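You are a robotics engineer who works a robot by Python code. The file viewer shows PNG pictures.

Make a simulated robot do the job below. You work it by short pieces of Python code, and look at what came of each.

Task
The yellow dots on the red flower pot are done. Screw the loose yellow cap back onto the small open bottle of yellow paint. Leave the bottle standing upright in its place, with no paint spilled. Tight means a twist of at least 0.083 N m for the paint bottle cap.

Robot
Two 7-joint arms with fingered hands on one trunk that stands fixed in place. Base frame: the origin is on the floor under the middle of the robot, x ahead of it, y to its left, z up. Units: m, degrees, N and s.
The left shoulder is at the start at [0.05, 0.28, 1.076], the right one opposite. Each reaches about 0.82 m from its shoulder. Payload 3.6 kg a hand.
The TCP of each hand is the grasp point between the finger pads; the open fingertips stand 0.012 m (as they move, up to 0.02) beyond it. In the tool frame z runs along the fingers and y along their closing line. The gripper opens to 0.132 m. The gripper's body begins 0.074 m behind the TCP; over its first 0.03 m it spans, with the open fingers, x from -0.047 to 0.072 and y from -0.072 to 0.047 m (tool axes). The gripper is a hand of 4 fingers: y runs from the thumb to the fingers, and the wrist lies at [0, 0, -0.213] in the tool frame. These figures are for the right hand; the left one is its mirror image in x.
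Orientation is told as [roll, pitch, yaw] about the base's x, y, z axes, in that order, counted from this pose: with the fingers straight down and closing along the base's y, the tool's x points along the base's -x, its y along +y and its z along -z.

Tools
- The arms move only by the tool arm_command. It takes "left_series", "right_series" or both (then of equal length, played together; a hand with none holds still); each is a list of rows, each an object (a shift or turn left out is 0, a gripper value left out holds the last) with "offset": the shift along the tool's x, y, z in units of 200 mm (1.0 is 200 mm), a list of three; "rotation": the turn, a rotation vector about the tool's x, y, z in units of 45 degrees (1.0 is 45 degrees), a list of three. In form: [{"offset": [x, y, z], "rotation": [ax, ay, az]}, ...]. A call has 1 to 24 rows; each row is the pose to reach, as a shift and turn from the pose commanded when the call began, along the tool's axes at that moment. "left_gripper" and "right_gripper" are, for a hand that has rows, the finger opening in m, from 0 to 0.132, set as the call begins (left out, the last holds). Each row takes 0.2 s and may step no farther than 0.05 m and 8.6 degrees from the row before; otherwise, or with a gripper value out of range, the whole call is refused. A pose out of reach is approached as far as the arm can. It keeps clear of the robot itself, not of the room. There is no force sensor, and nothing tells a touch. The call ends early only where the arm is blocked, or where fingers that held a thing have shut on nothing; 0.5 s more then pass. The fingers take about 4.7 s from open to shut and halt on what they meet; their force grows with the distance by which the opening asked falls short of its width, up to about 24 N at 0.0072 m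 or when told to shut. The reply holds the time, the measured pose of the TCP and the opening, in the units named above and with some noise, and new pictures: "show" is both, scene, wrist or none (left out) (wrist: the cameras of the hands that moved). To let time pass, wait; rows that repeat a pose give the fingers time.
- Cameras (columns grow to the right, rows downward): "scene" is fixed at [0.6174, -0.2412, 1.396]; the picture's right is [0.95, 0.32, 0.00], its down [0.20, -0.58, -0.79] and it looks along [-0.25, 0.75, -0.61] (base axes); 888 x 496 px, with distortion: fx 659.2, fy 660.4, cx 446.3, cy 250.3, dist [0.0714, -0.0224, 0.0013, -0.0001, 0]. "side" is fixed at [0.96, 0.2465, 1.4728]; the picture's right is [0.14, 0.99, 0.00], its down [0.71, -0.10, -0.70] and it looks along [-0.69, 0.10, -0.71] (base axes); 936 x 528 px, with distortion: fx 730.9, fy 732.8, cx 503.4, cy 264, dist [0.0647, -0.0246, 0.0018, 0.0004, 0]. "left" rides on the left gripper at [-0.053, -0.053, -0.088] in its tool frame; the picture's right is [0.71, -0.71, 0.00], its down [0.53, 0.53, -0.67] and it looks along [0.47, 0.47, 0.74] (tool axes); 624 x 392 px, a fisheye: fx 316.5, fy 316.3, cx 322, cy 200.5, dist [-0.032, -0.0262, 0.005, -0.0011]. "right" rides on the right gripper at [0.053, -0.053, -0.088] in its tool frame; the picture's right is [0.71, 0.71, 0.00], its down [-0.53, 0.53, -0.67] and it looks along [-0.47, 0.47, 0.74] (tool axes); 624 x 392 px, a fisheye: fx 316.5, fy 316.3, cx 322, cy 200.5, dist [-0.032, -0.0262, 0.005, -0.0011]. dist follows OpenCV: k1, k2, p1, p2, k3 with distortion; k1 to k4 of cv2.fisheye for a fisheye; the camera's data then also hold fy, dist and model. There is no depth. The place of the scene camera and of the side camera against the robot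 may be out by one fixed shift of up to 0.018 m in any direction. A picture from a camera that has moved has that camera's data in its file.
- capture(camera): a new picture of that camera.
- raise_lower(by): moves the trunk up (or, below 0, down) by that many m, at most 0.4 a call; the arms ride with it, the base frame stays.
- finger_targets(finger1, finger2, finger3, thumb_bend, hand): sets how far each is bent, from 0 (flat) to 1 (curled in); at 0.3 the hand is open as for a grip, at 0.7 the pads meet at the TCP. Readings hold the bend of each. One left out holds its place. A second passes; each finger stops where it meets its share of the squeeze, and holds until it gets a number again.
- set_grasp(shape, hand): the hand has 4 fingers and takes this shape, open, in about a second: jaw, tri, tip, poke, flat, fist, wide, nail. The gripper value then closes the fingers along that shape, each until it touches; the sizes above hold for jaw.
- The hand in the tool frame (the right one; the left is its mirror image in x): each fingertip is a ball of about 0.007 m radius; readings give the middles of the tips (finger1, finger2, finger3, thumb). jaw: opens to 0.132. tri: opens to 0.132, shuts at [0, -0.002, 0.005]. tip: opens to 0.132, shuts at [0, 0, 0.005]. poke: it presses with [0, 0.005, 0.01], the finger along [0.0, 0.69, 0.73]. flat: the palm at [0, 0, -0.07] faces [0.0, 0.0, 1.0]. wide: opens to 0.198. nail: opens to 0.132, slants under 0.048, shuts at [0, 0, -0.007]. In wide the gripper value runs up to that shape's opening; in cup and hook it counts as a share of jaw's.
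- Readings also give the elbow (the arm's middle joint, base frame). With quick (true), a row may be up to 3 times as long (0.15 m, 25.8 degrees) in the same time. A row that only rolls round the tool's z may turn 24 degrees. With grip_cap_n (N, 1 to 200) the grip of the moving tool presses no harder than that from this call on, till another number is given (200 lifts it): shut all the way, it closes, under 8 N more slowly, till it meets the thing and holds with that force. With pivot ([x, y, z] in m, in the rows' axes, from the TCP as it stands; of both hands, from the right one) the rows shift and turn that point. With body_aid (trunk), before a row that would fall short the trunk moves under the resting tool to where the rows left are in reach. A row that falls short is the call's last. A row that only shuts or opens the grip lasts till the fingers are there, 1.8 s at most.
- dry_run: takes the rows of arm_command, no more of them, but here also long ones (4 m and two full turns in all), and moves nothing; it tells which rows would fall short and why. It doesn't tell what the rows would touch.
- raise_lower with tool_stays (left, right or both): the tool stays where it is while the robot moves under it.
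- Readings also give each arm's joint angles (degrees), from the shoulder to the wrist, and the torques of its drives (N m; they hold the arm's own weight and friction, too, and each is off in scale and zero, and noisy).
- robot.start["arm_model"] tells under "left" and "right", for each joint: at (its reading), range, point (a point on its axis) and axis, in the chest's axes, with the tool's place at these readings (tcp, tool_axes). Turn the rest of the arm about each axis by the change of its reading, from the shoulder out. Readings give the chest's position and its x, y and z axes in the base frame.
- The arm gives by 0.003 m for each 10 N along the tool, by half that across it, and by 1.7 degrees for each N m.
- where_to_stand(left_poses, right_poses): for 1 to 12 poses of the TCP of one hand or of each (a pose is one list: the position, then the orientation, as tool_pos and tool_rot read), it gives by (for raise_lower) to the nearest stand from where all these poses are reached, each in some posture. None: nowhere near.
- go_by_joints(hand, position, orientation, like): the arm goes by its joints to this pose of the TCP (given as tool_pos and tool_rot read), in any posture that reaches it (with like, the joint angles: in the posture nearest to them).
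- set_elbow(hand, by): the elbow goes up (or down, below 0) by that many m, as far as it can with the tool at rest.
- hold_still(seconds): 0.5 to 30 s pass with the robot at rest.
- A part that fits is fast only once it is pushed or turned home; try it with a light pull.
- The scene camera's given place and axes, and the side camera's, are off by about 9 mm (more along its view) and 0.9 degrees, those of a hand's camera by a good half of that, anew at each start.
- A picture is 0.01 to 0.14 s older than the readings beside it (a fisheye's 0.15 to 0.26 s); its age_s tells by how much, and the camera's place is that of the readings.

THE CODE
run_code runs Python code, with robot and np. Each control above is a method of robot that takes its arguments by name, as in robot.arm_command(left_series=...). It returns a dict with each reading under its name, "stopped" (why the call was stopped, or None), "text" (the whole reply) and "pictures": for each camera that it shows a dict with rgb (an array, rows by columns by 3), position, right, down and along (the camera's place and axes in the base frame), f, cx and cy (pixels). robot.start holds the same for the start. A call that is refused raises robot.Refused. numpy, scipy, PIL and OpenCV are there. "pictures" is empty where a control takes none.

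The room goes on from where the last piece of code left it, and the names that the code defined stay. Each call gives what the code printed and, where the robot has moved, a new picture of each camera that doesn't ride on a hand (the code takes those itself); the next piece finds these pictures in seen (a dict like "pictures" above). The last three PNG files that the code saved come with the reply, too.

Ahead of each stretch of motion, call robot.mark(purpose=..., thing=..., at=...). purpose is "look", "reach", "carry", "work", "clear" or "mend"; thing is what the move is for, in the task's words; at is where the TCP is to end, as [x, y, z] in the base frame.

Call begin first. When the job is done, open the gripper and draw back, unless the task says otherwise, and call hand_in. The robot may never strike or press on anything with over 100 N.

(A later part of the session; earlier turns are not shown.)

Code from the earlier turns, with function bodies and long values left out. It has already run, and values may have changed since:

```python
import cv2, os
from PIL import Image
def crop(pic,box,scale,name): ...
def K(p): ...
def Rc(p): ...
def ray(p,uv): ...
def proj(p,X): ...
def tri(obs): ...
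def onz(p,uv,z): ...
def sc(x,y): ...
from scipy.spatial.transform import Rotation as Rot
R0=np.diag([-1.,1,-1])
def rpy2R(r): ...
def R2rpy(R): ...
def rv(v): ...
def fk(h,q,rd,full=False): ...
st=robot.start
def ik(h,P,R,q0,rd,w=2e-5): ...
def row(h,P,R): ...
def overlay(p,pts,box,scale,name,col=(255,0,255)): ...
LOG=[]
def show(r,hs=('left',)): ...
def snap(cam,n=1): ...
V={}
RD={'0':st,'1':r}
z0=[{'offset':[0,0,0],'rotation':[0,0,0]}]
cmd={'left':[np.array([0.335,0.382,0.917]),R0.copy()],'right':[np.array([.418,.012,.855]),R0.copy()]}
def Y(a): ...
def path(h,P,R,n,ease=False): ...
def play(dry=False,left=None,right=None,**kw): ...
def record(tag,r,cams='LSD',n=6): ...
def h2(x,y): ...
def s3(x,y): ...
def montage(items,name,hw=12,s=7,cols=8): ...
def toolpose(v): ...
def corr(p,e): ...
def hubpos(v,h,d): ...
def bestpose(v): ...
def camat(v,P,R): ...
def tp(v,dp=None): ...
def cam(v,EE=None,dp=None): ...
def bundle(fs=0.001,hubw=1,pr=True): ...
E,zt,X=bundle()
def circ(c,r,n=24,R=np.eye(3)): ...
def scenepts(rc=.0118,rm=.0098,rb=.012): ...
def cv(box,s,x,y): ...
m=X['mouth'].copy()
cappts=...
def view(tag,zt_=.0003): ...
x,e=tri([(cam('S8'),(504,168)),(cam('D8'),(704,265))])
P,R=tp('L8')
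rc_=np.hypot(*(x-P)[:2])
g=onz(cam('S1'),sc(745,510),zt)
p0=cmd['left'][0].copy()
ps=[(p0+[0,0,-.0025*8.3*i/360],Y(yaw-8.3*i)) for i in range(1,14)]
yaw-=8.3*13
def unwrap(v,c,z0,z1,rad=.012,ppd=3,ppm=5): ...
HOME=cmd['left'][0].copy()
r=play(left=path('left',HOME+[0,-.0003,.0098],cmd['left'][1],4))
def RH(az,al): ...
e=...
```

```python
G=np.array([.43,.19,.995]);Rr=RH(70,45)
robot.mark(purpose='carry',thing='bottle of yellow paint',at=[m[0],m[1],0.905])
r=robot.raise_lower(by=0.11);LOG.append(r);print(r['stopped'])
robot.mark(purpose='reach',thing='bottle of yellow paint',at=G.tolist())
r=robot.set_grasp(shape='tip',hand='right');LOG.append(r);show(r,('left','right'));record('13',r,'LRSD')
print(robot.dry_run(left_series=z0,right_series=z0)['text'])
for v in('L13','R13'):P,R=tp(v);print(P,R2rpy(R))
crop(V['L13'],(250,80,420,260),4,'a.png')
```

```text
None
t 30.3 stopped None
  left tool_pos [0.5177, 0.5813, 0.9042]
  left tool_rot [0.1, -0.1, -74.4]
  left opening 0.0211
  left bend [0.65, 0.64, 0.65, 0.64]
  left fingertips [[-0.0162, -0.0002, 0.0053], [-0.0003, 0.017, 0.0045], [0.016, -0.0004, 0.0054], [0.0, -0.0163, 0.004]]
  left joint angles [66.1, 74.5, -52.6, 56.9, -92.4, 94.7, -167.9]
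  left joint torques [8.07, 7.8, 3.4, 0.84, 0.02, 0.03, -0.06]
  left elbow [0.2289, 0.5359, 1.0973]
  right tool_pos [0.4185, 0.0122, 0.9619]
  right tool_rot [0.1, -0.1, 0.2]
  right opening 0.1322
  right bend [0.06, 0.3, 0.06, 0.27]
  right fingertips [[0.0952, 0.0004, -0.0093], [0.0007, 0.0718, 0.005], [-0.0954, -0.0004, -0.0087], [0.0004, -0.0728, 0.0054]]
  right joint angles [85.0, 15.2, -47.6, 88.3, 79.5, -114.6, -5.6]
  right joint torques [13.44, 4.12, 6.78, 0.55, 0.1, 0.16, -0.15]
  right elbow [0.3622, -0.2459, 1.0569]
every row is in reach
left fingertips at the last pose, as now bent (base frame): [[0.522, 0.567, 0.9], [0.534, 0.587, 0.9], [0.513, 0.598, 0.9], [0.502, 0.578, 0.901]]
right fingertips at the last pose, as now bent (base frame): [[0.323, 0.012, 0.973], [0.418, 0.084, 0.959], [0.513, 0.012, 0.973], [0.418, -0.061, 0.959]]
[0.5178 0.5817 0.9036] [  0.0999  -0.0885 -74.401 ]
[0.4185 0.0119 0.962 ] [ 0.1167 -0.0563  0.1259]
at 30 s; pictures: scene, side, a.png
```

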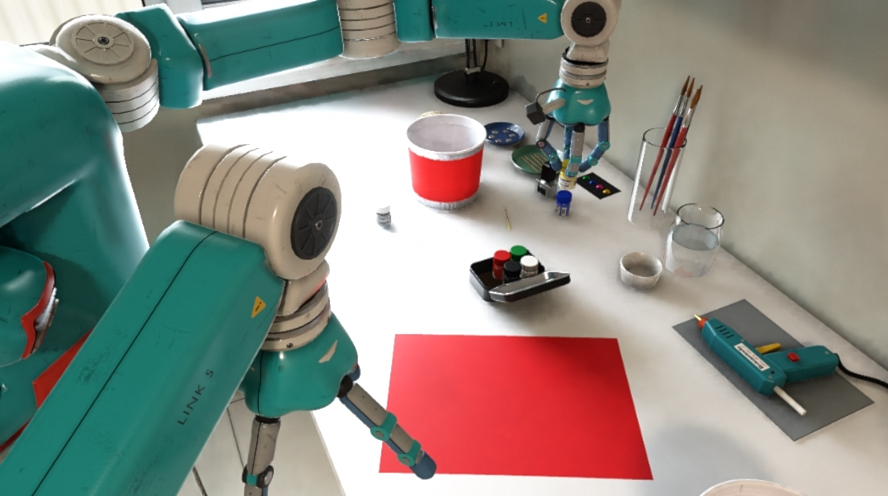

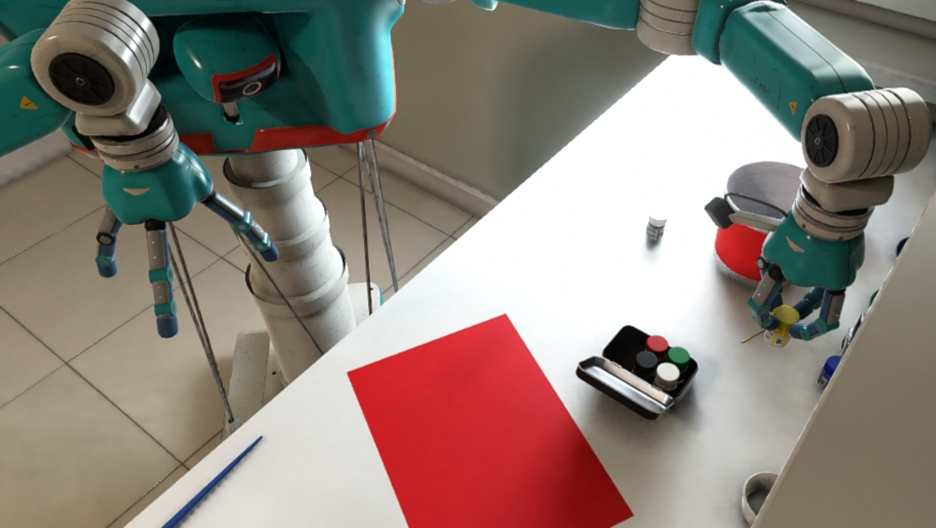

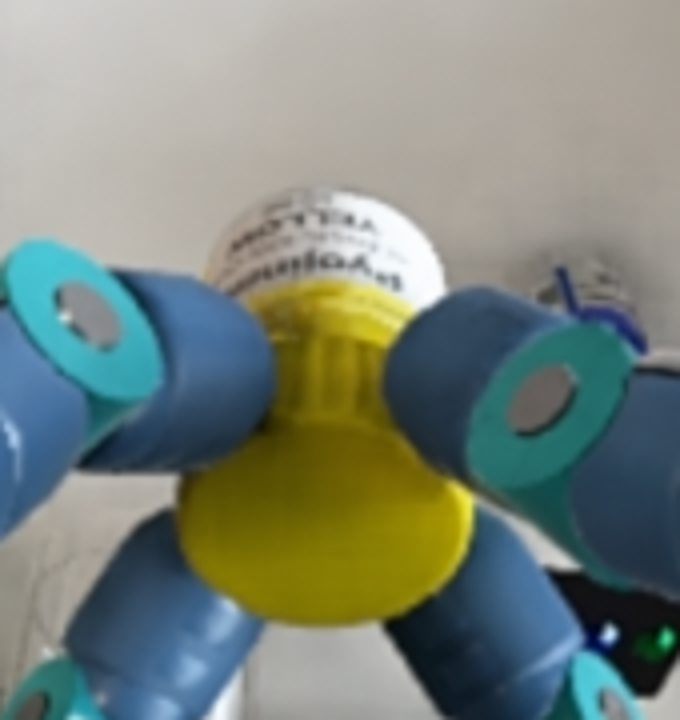

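```python
cmd['left'][0]=cmd['left'][0]+[0,0,.11];cmd['right']=[np.array([.418,.012,.964]),R0.copy()]
N=24;YM=104
pre=G-Rr[:,2]*.005-np.array([np.cos(np.radians(70)),np.sin(np.radians(70)),0])*.04
q0=np.array(r['right_joint angles']);q1,e=ik('right',pre,Rr,np.array([66,7,-85,74,75,62,75.]),r);print(q1,e)
# orientation from a joint path, spaced evenly; TCP on a shallow arc
ss=np.linspace(0,1,241);FR=[fk('right',q0+(q1-q0)*s,r)[1] for s in ss]
cum=np.r_[0,np.cumsum([np.degrees(Rot.from_matrix(a.T@b).magnitude()) for a,b in zip(FR,FR[1:])])];print('arc deg',cum[-1],'geodesic',np.degrees(Rot.from_matrix(R0.T@Rr).magnitude()))
psR=[];psL=[];pL=cmd['left'][0];pR=cmd['right'][0];TL=G+[.0005,.001,.028]
for i in range(1,N+1):
    s=i/N;sm=3*s*s-2*s**3
    Ri=FR[int(np.argmin(abs(cum-cum[-1]*s)))] if i<N else Rr
    psR.append((pR+(pre-pR)*(1-(1-s)**2)+[0,0,-.05*np.sin(np.pi*s)],Ri))
    p=pL+(TL-pL)*sm;s2=min(1,s*1.2);p[2]=pL[2]+(TL[2]-pL[2])*(3*s2*s2-2*s2**3)
    psL.append((p,Y(yaw+(YM-yaw)*s)))
def sph(h,op):
    out=[((0,0,-.095),.05),((0,0,-.15),.042),((0,0,-.213),.06),(((-1 if h=='left' else 1)*.063,-.063,-.105),.025)]
    for d in((1,0),(0,1),(-1,0),(0,-1)):
        if h=='right' and d[0]: pr=[(.03,-.074),(.065,-.046),(.085,-.024),(.096,-.009)]
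        else: pr=[(.03,-.074),(.04+op*.22,-.033),(.02+op*.47,-.006),(.006+op/2,.005)]
        for a,b in zip(pr,pr[1:]):
            for t in(.33,.66,1):
                rr,zz=np.array(a)*(1-t)+np.array(b)*t;out.append(((d[0]*rr,d[1]*rr,zz),.0095 if zz<0 else .0075))
    return np.array([o[0] for o in out]),np.array([o[1] for o in out])
def clear(L,R_,op=.05):
    a,ra=sph('left',.021);b,rb=sph('right',op);a=a@L[1].T+L[0];b=b@R_[1].T+R_[0]
    return (np.linalg.norm(a[:,None]-b[None],axis=2)-ra[:,None]-rb[None]).min(),(b[:,2]-rb).min()-zt,(np.linalg.norm(b-(L[0]-[0,0,.025]),axis=1)-rb-.017).min()
q=q0
for L,R_ in zip(psL,psR):
    q,e=ik('right',*R_,q,r);print(np.array(clear(L,R_)),q.round(0),round(e,4))
print('final',np.min([clear((TL,Y(a)),(G-Rr[:,2]*.005,Rr),.022)[0] for a in range(0,360,10)]))
print(play(True,left=psL,right=psR))
```

```text
[ 64.0572  12.2026 -85.9996  82.2676  74.5222  61.8694  71.8363] 2.982898680549614e-07
arc deg 162.53957200525454 geodesic 154.64087690167466
[0.3987 0.1947 0.5057] [  82.   15.  -46.   90.   78. -111.   -2.] 0.0
[0.3842 0.1875 0.49  ] [  80.   16.  -44.   93.   77. -107.    1.] 0.0
[0.3691 0.1806 0.4717] [  77.   16.  -42.   95.   75. -103.    4.] 0.0
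[0.3533 0.1739 0.4514] [ 73.  16. -41.  97.  73. -99.   7.] 0.0
[0.3361 0.1681 0.4288] [ 69.  15. -39.  99.  72. -95.  10.] 0.0
[0.3193 0.1626 0.4046] [ 66.  15. -38. 101.  70. -91.  12.] 0.0
[0.3033 0.1575 0.3791] [ 62.  14. -37. 102.  68. -86.  14.] 0.0
[0.2884 0.1519 0.3522] [ 58.  14. -35. 103.  66. -82.  15.] 0.0
[0.2745 0.1431 0.3246] [ 54.  12. -34. 104.  65. -78.  17.] 0.0
[0.2613 0.1348 0.2961] [ 50.  11. -33. 105.  64. -73.  17.] 0.0
[0.2367 0.1273 0.2673] [ 46.  10. -32. 105.  63. -69.  18.] 0.0
[0.2135 0.1207 0.239 ] [ 43.   8. -31. 105.  63. -65.  17.] 0.0
[0.1919 0.1152 0.2113] [ 39.   6. -30. 105.  64. -60.  17.] 0.0
[0.172  0.111  0.1846] [ 36.   4. -30. 104.  66. -56.  15.] 0.0
[0.1503 0.1089 0.1589] [ 33.   2. -29. 103.  68. -53.  13.] 0.0
[0.1267 0.1077 0.135 ] [ 30.  -1. -28. 102.  72. -49.  10.] 0.0
[0.1063 0.1082 0.1128] [ 27.  -3. -28. 100.  76. -46.   6.] 0.0
[0.0889 0.101  0.0926] [ 24.  -7. -27.  98.  82. -44.   1.] 0.0
[0.0722 0.0864 0.0746] [ 22. -10. -25.  96.  88. -43.  -4.] 0.0
[0.0576 0.0728 0.0587] [ 20. -14. -24.  93.  94. -44. -10.] 0.0
[0.0455 0.0605 0.0456] [ 18. -18. -22.  91. 100. -45. -15.] 0.0
[0.0357 0.0494 0.0357] [ 17. -21. -21.  87. 107. -47. -20.] 0.0
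[0.0282 0.0397 0.0294] [ 17. -22. -22.  84. 117. -46. -26.] 0.0
[0.023  0.0314 0.027 ] [ 18. -23. -23.  81. 128. -47. -32.] 0.0
final 0.008029810547048225
every row is in reach
left fingertips at the last pose, as now bent (base frame): [[0.426, 0.206, 1.018], [0.413, 0.186, 1.018], [0.434, 0.175, 1.018], [0.446, 0.194, 1.019]]
right fingertips at the last pose, as now bent (base frame): [[0.39, 0.08, 1.052], [0.484, 0.128, 0.995], [0.436, 0.206, 0.917], [0.347, 0.178, 0.995]]
at 30 s; pictures: scene, side
```

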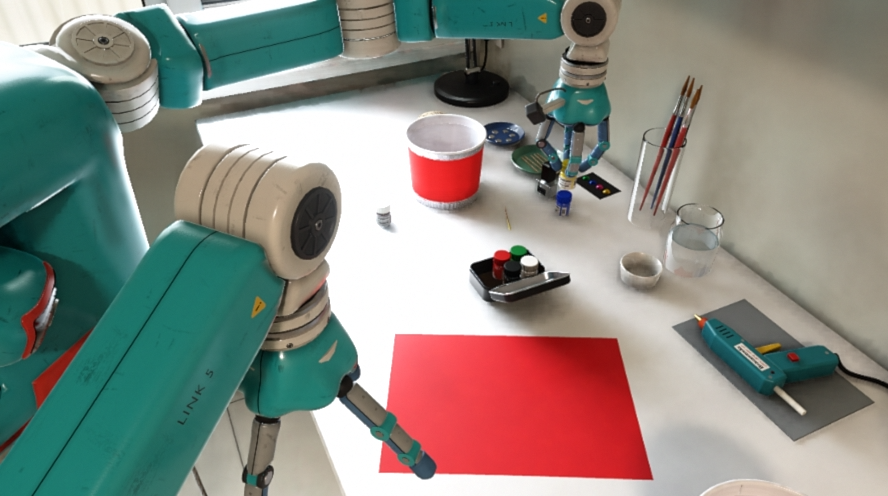

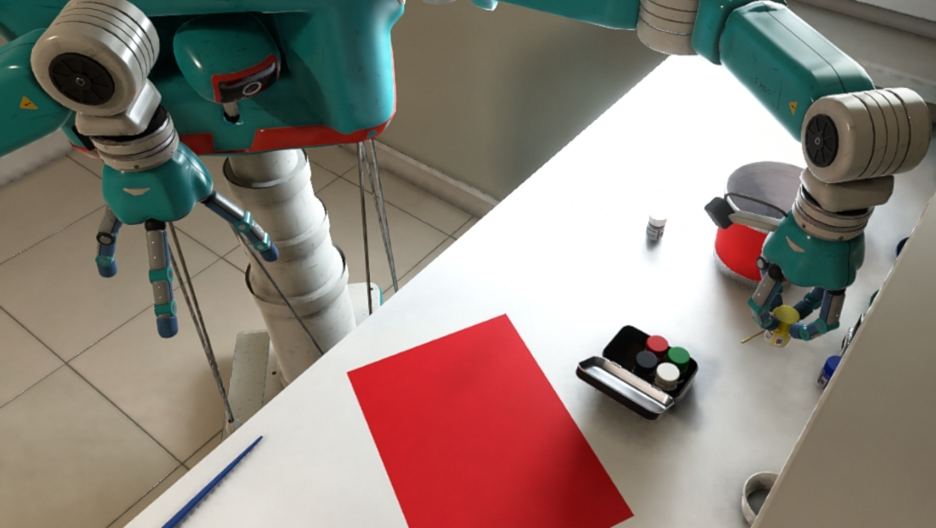

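```python
fin=(G-Rr[:,2]*.005,Rr)
t_=play(True,left=psL[1:]+[psL[-1]],right=psR[1:]+[fin]);print(t_)
if t_.startswith('every'):
    robot.mark(purpose='carry',thing='bottle of yellow paint',at=TL.tolist())
    r=play(left=psL,right=psR,right_gripper=0.046);yaw=YM;show(r,('left','right'));record('14',r,'LRSD')
    for v,h in(('L14','left'),('R14','right')):P,R=tp(v);print(P,R2rpy(R),P-cmd[h][0],np.degrees(Rot.from_matrix(R@cmd[h][1].T).as_rotvec()))
    def both(tag):
        P,R=tp('L'+tag);P2,R2=tp('R'+tag)
        pts=np.vstack([cappts(P,R,0),circ(P+R[:,2]*.039,.012,R=R),np.array(RD[tag]['right_fingertips'])@R2.T+P2])
        overlay(cam('R'+tag),pts,(160,20,480,330),3,'a.png');overlay(cam('L'+tag),pts,(190,20,480,290),3,'b.png')
        u,v=proj(cam('D'+tag),G)[0].astype(int);overlay(cam('D'+tag),pts,(u-90,v-90,u+90,v+90),4,'c.png');a=Image.open('c.png').copy()
        u,v=proj(cam('S'+tag),G)[0].astype(int);overlay(cam('S'+tag),pts,(u-90,v-90,u+90,v+90),4,'c.png');Image.fromarray(np.hstack([a,Image.open('c.png')])).save('c.png')
    both('14')
```

```text
every row is in reach
left fingertips at the last pose, as now bent (base frame): [[0.426, 0.206, 1.018], [0.413, 0.186, 1.018], [0.434, 0.175, 1.018], [0.446, 0.194, 1.019]]
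right fingertips at the last pose, as now bent (base frame): [[0.403, 0.118, 1.052], [0.497, 0.166, 0.995], [0.449, 0.244, 0.917], [0.361, 0.215, 0.995]]
t 37.3 stopped None
  left tool_pos [0.4293, 0.1905, 1.0223]
  left tool_rot [0.3, 0.1, 103.8]
  left opening 0.0216
  left bend [0.65, 0.64, 0.65, 0.64]
  left fingertips [[-0.0162, -0.0002, 0.0053], [-0.0003, 0.017, 0.0045], [0.016, -0.0004, 0.0054], [-0.0001, -0.016, 0.0043]]
  left joint angles [94.9, 58.6, -62.5, 105.5, -73.5, 101.2, 83.7]
  left joint torques [8.65, 3.24, 4.39, -1.06, -0.05, -0.01, -0.04]
  left elbow [0.309, 0.443, 1.1721]
  right tool_pos [0.4162, 0.1503, 0.99]
  right tool_rot [-179.7, 45.1, 70.2]
  right opening 0.0446
  right bend [0.09, 0.56, 0.11, 0.56]
  right fingertips [[0.0918, 0.0001, -0.0055], [0.0, 0.0307, 0.0049], [-0.0899, 0.0004, -0.0036], [-0.0002, -0.0285, 0.005]]
  right joint angles [57.6, 11.1, -78.0, 82.1, 65.4, 54.6, 75.0]
  right joint torques [11.7, 0.34, 6.19, 2.21, -0.02, 0.65, -0.16]
  right elbow [0.3022, -0.2667, 0.9016]
[0.4305 0.1902 1.0218] [  0.3067  -0.031  103.7456] [ 0.     -0.0008 -0.0012] [-0.0435  0.3052 -0.2544]
[0.4155 0.1502 0.9908] [-179.6889   45.1277   70.2558] [ 0.0004  0.0011 -0.0006] [-0.0454  0.2501  0.0356]
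at 37 s; pictures: scene, side, a.png, b.png, c.png
```

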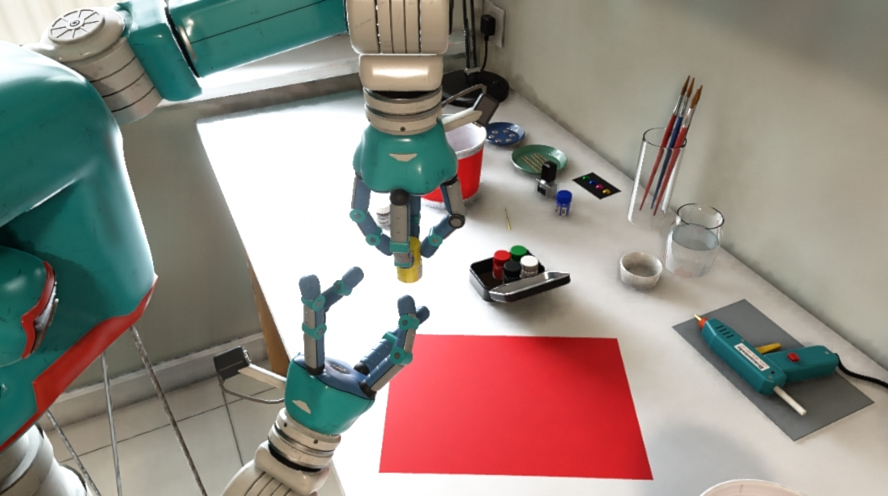

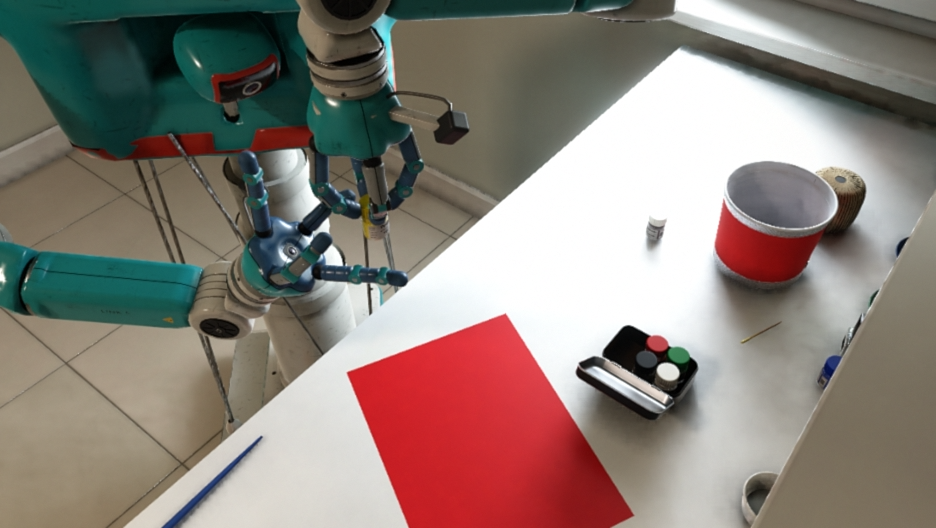

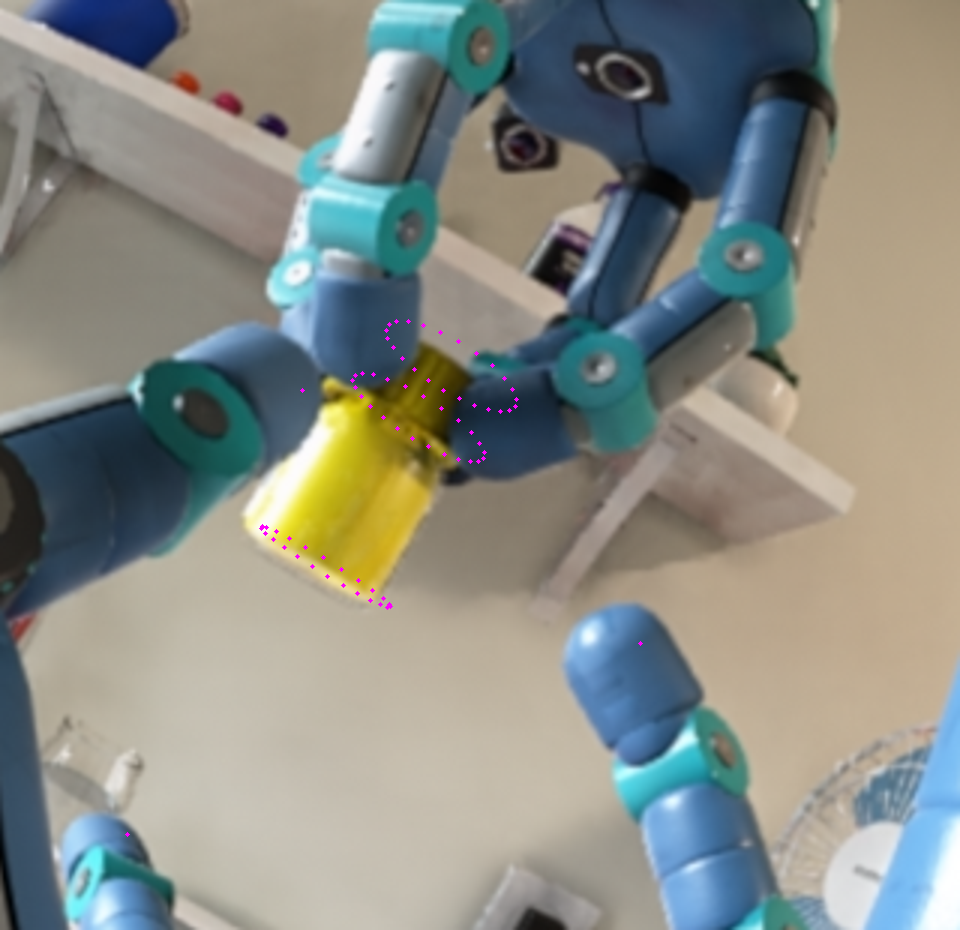

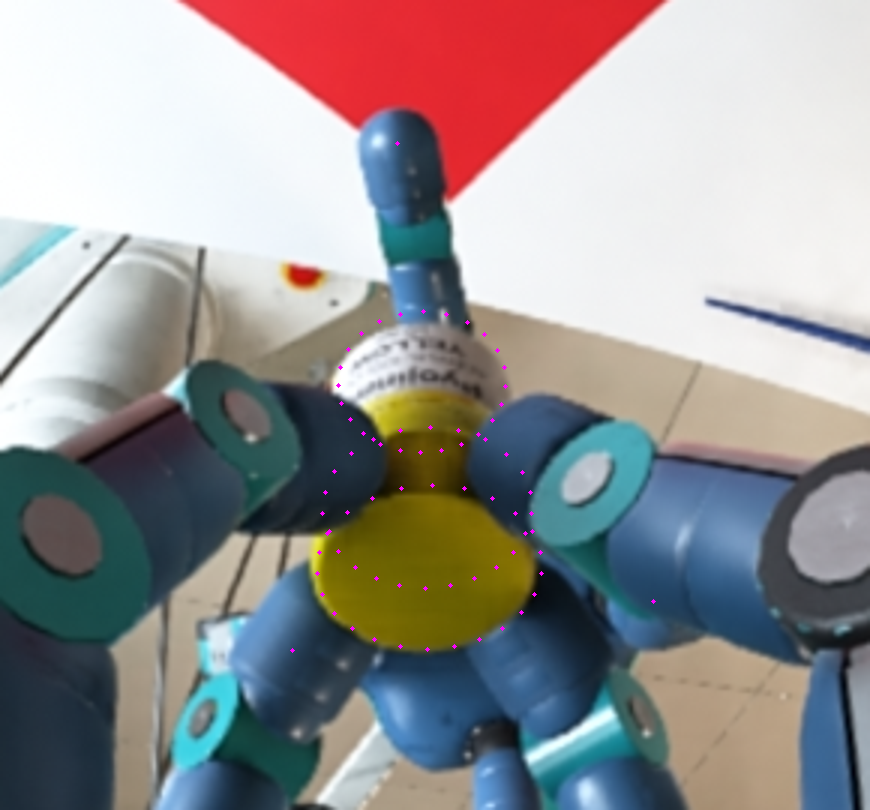

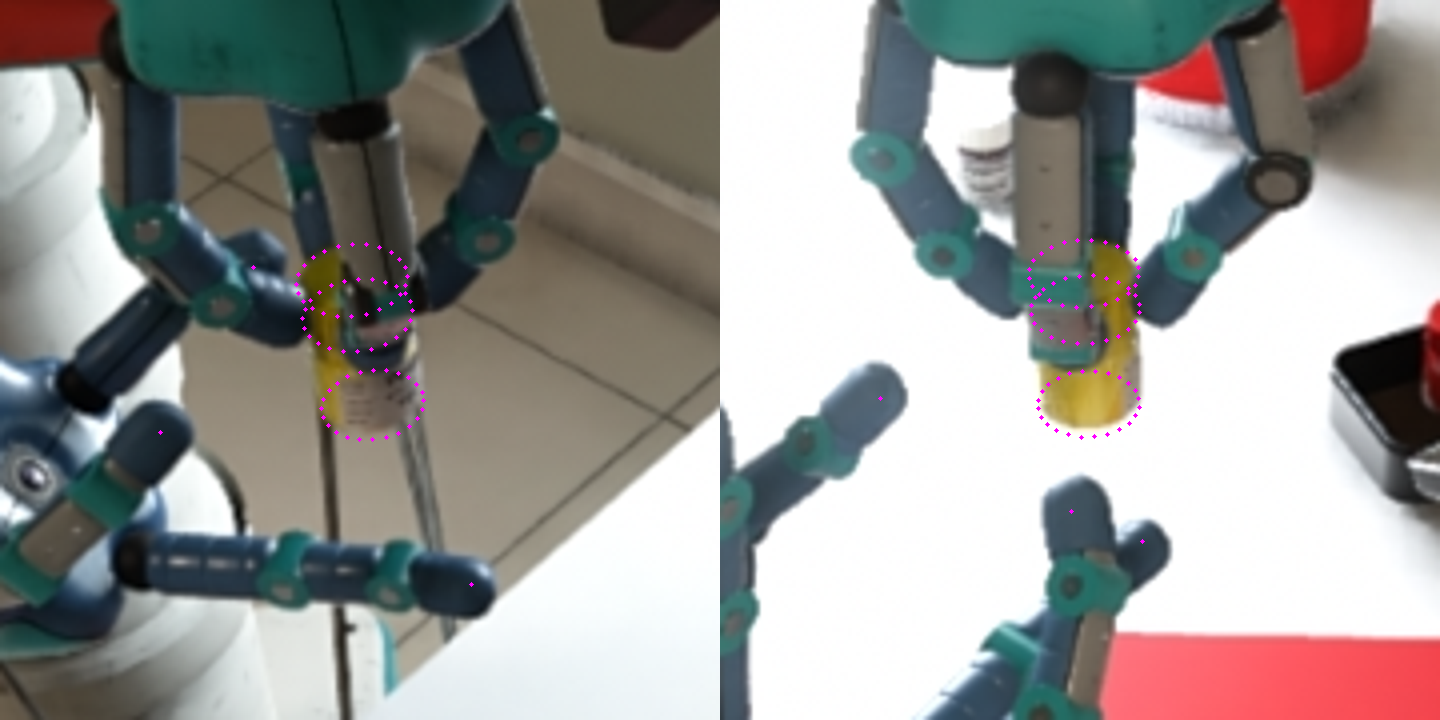

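```python
Rr2=RH(70,51);Gc=np.array([.4301,.1894,.9945]);fin=Gc-Rr2[:,2]*.005
ps=path('right',fin,Rr2,6,True)
t_=play(True,right=ps);print(t_)
if t_.startswith('every'):
    robot.mark(purpose='reach',thing='bottle of yellow paint',at=fin.tolist())
    r=play(right=ps,right_gripper=0.036);show(r,('left','right'));record('15',r,'LRSD');both('15')
    P,R=tp('L15');P2,R2=tp('R15');print('bottle in right tool',R2.T@(P+R[:,2]*.028-P2),'base diff',P+R[:,2]*.028-(P2+R2[:,2]*.005))
```

```text
every row is in reach
right fingertips at the last pose, as now bent (base frame): [[0.403, 0.116, 1.043], [0.458, 0.179, 0.994], [0.452, 0.25, 0.93], [0.403, 0.2, 0.994]]
t 39.0 stopped None
  left tool_pos [0.4294, 0.1904, 1.0224]
  left tool_rot [0.3, 0.0, 103.8]
  left opening 0.0216
  left bend [0.65, 0.64, 0.65, 0.64]
  left fingertips [[-0.0162, -0.0002, 0.0053], [-0.0003, 0.017, 0.0045], [0.016, -0.0004, 0.0054], [-0.0001, -0.016, 0.0043]]
  left joint angles [95.0, 58.6, -62.5, 105.5, -73.5, 101.2, 83.7]
  left joint torques [8.73, 2.7, 4.18, -0.93, -0.02, 0.02, -0.01]
  left elbow [0.309, 0.443, 1.1721]
  right tool_pos [0.4277, 0.1873, 0.9904]
  right tool_rot [180.0, 39.2, 70.3]
  right opening 0.0361
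  right bend [0.05, 0.59, 0.07, 0.59]
  right fingertips [[0.096, -0.0003, -0.0102], [-0.0001, 0.0241, 0.0051], [-0.0944, 0.0002, -0.0076], [-0.0004, -0.024, 0.0046]]
  right joint angles [60.7, -0.5, -78.1, 62.9, 60.8, 64.2, 83.0]
  right joint torques [11.33, 0.02, 6.17, 2.36, 0.1, 0.51, -0.2]
  right elbow [0.2971, -0.2043, 0.9073]
bottle in right tool [-0.0001  0.0012  0.0052] base diff [ 0.0012 -0.0002  0.0001]
at 39 s; pictures: scene, side, a.png, b.png, c.png
```

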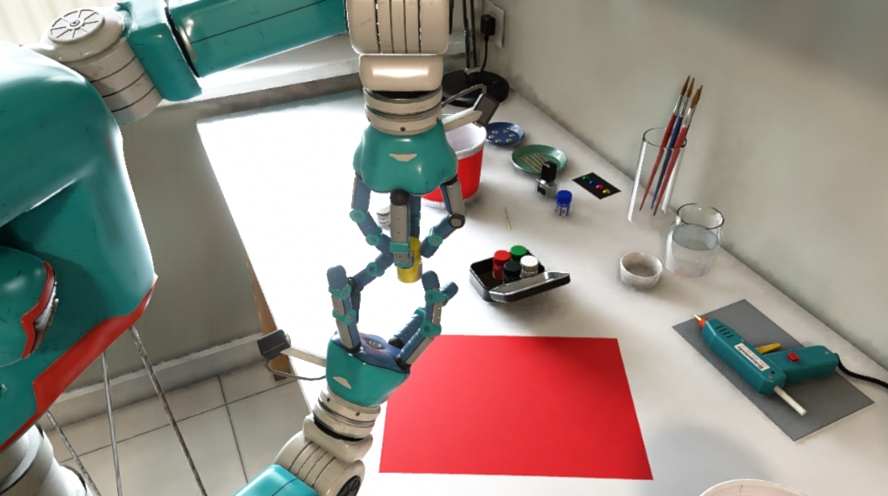

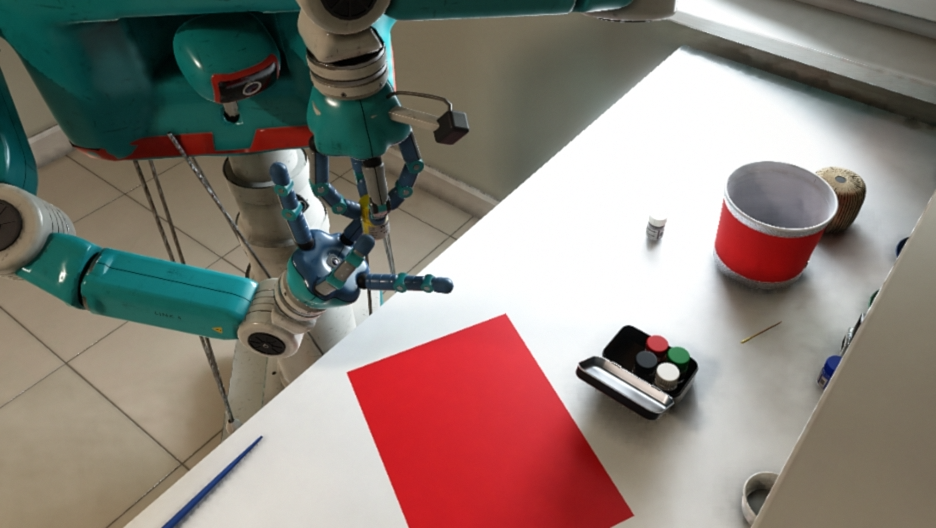

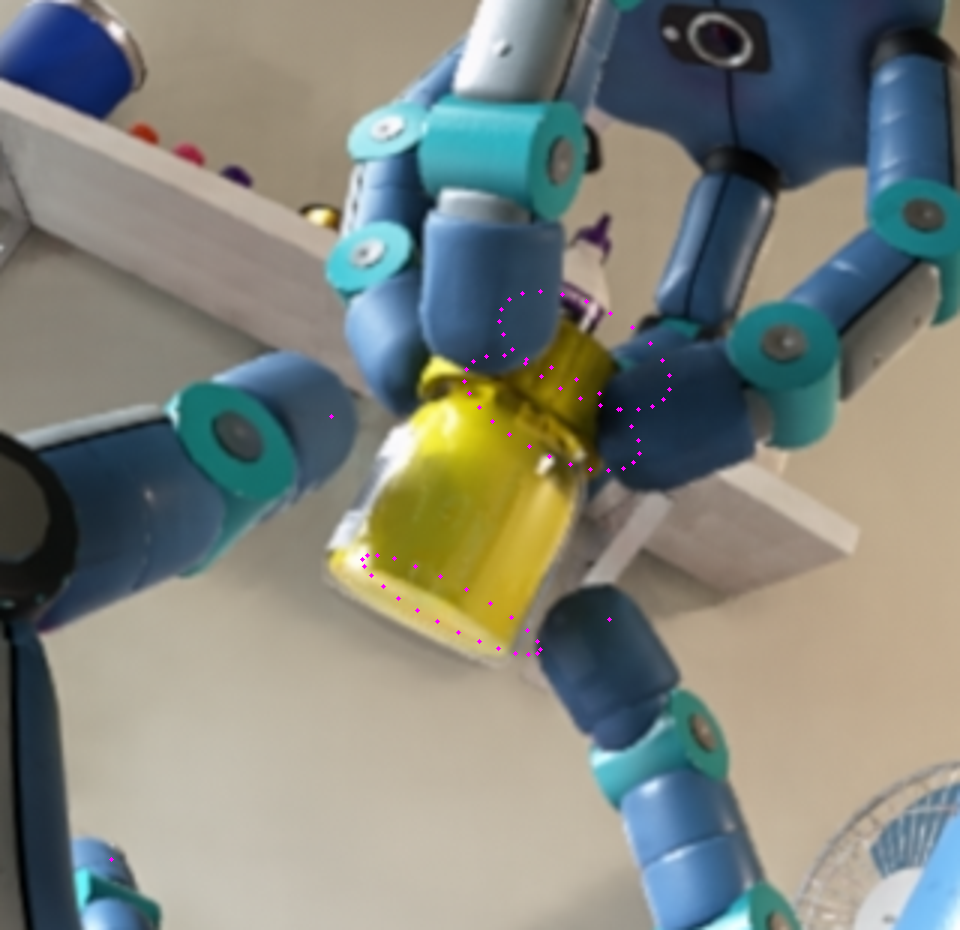

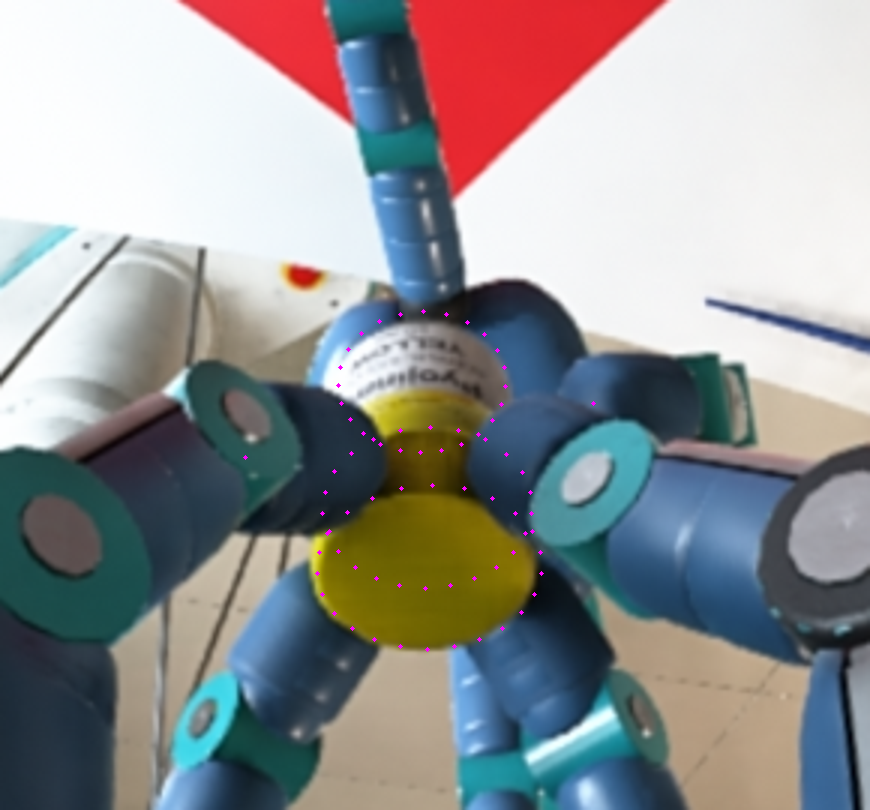

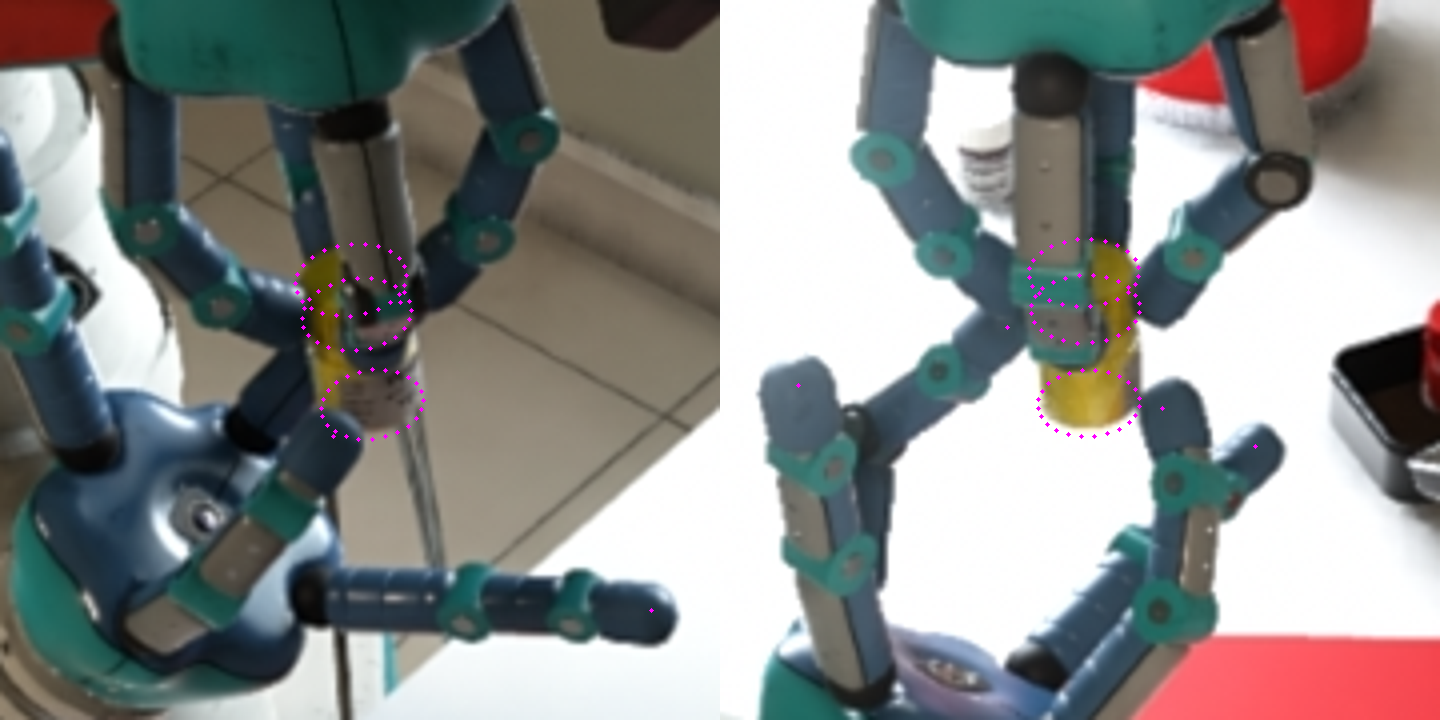

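```python
fin=fin+Rr2[:,1]*.0007
r=play(right=[(fin,Rr2)]*2,right_gripper=0.0,grip_cap_n=14);show(r,('left','right'));record('16',r,'LRSD');both('16')
P,R=tp('L16');P2,R2=tp('R16');print('bottle in right tool',R2.T@(P+R[:,2]*.028-P2))
```

```text
t 40.7 stopped None
  left tool_pos [0.4295, 0.1907, 1.0222]
  left tool_rot [0.2, 0.0, 103.8]
  left opening 0.0216
  left bend [0.64, 0.64, 0.65, 0.64]
  left fingertips [[-0.0162, -0.0002, 0.0053], [-0.0003, 0.017, 0.0045], [0.016, -0.0004, 0.0054], [-0.0001, -0.016, 0.0043]]
  left joint angles [94.9, 58.6, -62.5, 105.5, -73.6, 101.2, 83.6]
  left joint torques [8.9, 2.34, 3.84, -0.66, 0.09, 0.01, -0.02]
  left elbow [0.309, 0.443, 1.1721]
  right tool_pos [0.4302, 0.1851, 0.9905]
  right tool_rot [-180.0, 39.3, 70.2]
  right opening 0.0222
  right bend [0.17, 0.64, 0.18, 0.63]
  right fingertips [[0.0855, 0.0011, -0.0007], [-0.0002, 0.0156, 0.0054], [-0.0837, -0.0003, -0.0009], [-0.001, -0.018, 0.0046]]
  right joint angles [60.7, -0.4, -78.1, 62.8, 60.8, 64.2, 83.2]
  right joint torques [11.37, -0.19, 5.89, 1.49, 0.15, 0.51, -0.15]
  right elbow [0.2959, -0.2033, 0.9101]
bottle in right tool [-0.001  -0.0008  0.0056]
at 41 s; pictures: scene, side, a.png, b.png, c.png
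```

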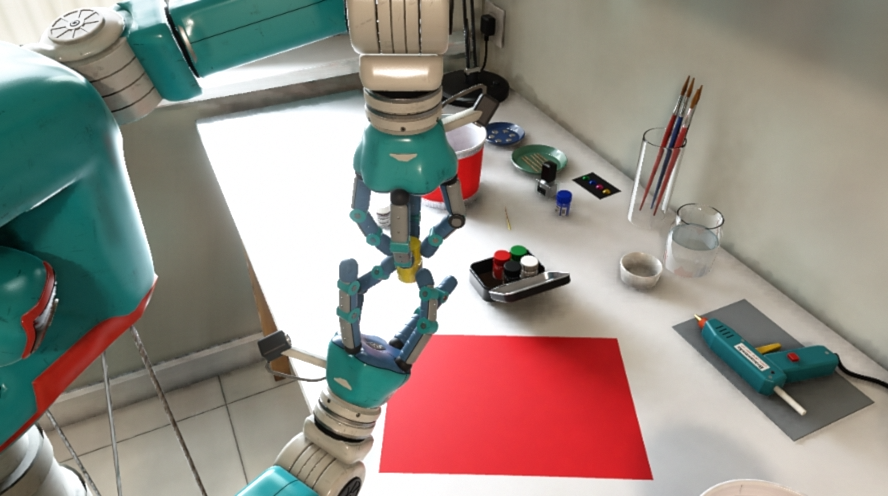

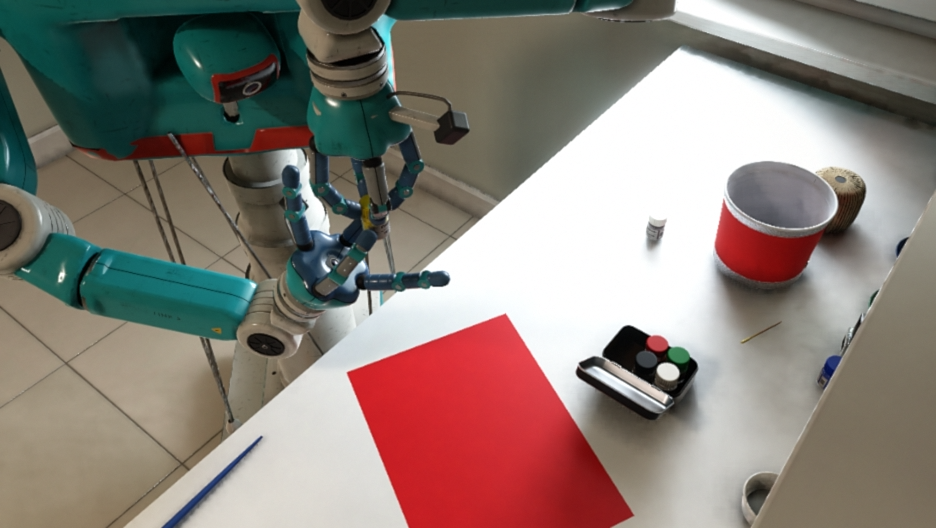

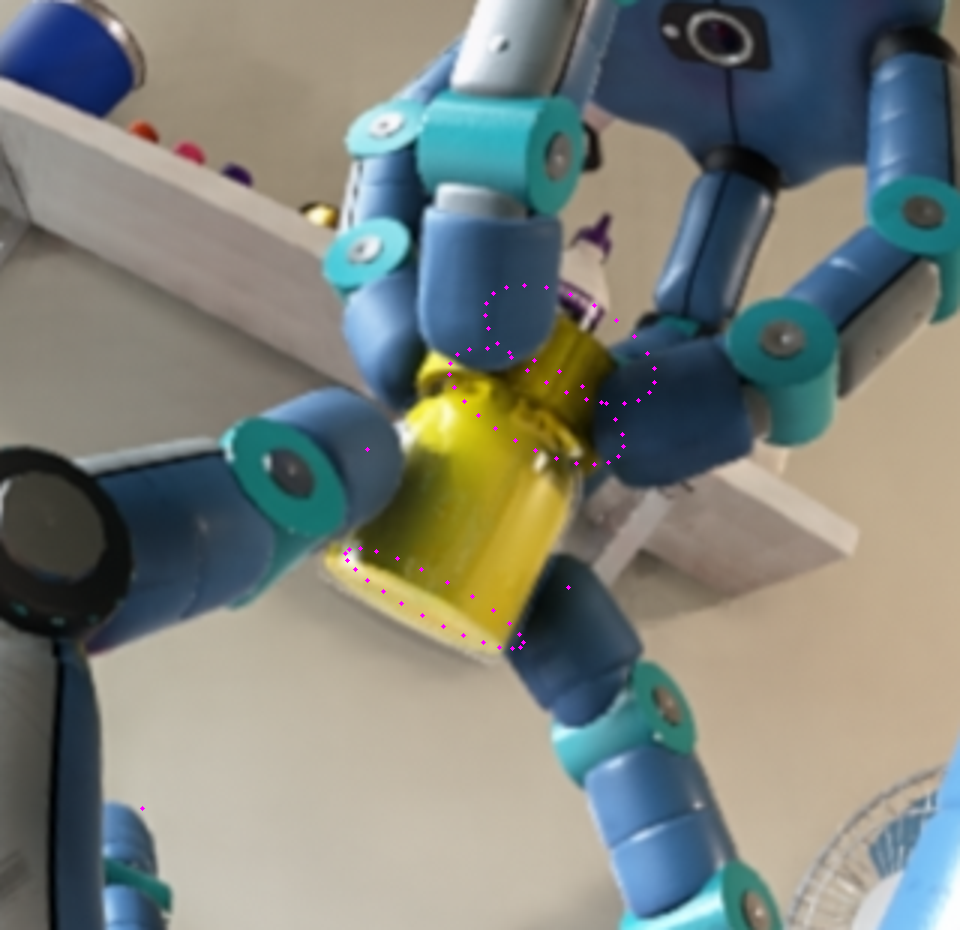

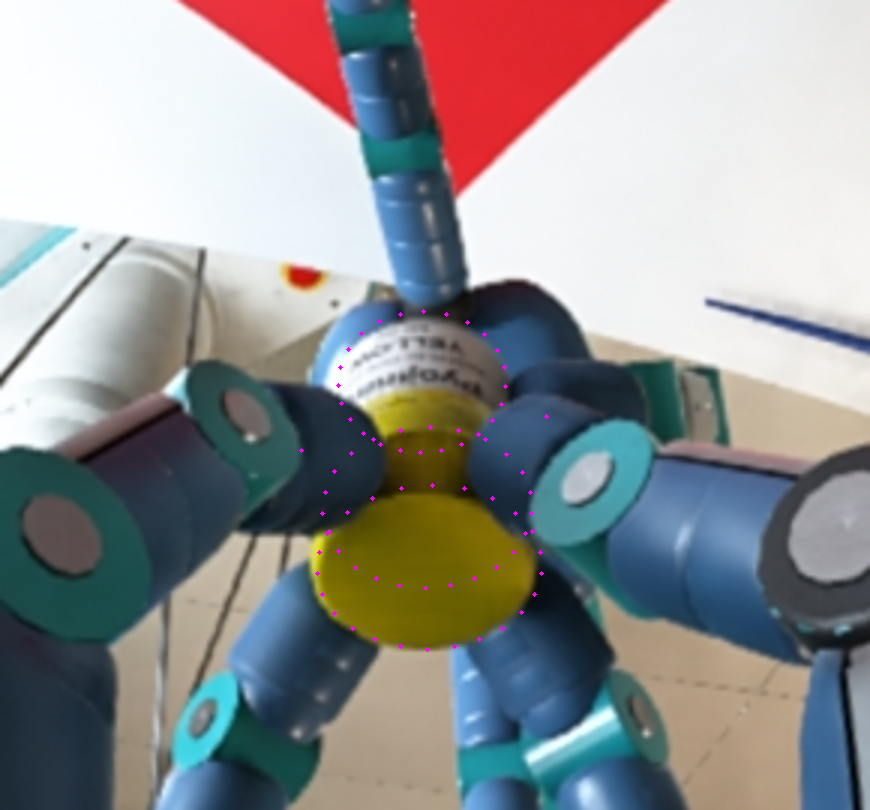

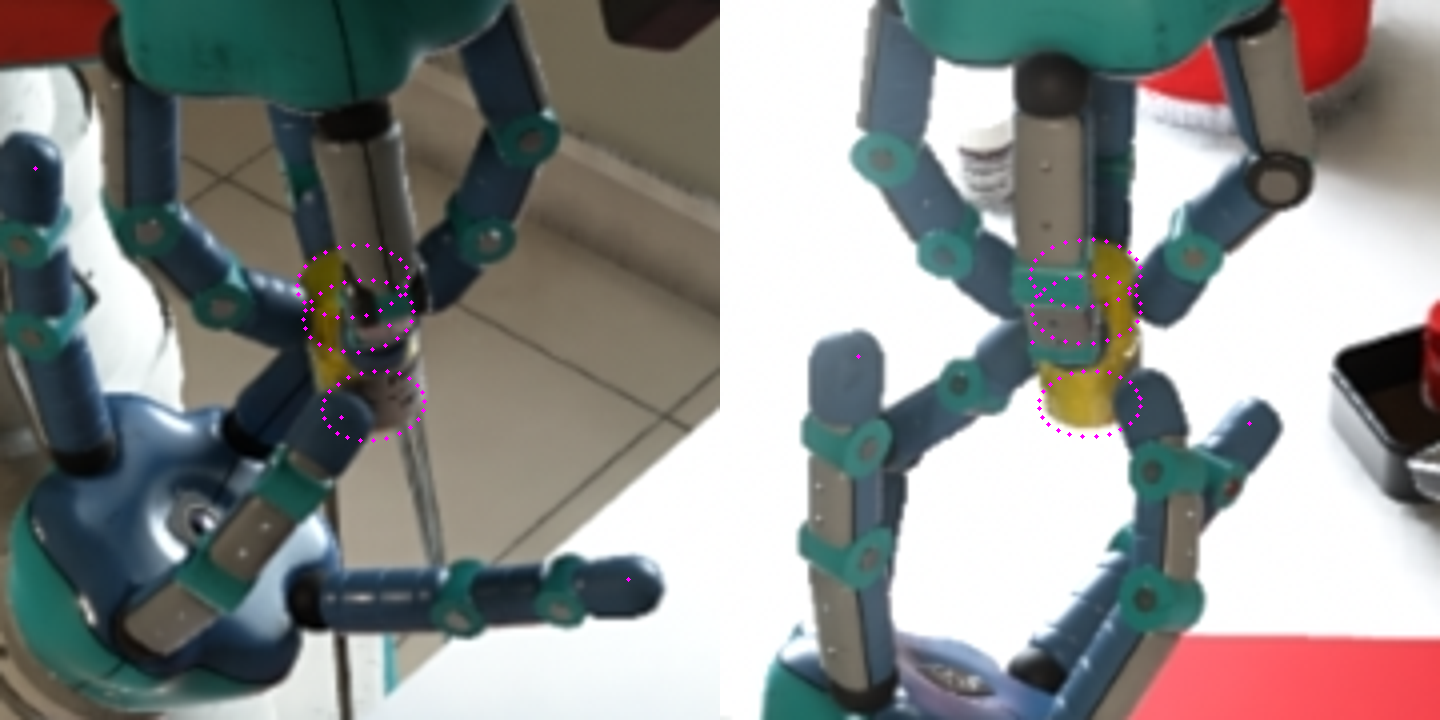

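```python
robot.mark(purpose='work',thing='yellow cap',at=TL.tolist())
k=17;tags=['16']
def turn(deg,n):
    global yaw,k,r
    p0=cmd['left'][0].copy()
    ps=[(p0+[0,0,-.002*deg*i/n/360],Y(yaw-deg*i/n)) for i in range(1,n+1)]
    r=play(left=ps);yaw-=deg;record(str(k),r,'LRSD',4);tags.append(str(k));k+=1
    print(k-1,yaw,r['stopped'],r['left_tool_rot'],r['left_joint torques'][4:],r['right_joint torques'][4:],r['left_opening'],r['right_opening'],r['right_fingertips'][1::2])
    return r
def strips(tags):
    rows=[]
    for c,box,s in(('L',(280,105,390,245),2.2),('R',(250,110,380,250),2.2*110/130)):
        rows.append(np.hstack([np.array(Image.fromarray(V[c+t]['rgb']).crop(box).resize((242,int((box[3]-box[1])*s)),Image.BICUBIC)) for t in tags]))
    for c in 'DS':
        u,v=proj(cam(c+'16'),G)[0].astype(int)
        rows.append(np.hstack([np.array(Image.fromarray(V[c+t]['rgb']).crop((u-28,v-36,u+28,v+20)).resize((242,242),Image.BICUBIC)) for t in tags]))
    Image.fromarray(np.vstack(rows)).save('a.png')
for i in range(3):
    r=turn(25,3)
    if r['stopped'] or r['left_joint torques'][6]<-.14: break
strips(tags)
```

```text
17 79 None [0.2, 0.2, 78.7] [0.17, -0.16, -0.02] [0.02, 0.38, -0.09] 0.0214 0.0224 [[-0.0002, 0.0156, 0.0054], [-0.001, -0.018, 0.0046]]
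18 54 None [0.3, -0.1, 54.3] [0.06, -0.11, 0.01] [-0.03, 0.34, -0.15] 0.0213 0.0223 [[-0.0002, 0.0156, 0.0054], [-0.001, -0.018, 0.0046]]
19 29 None [0.4, 0.1, 29.2] [-0.06, -0.07, -0.05] [-0.03, 0.42, -0.13] 0.0215 0.0225 [[-0.0003, 0.0152, 0.0036], [-0.001, -0.018, 0.0046]]
at 44 s; pictures: scene, side, a.png
```

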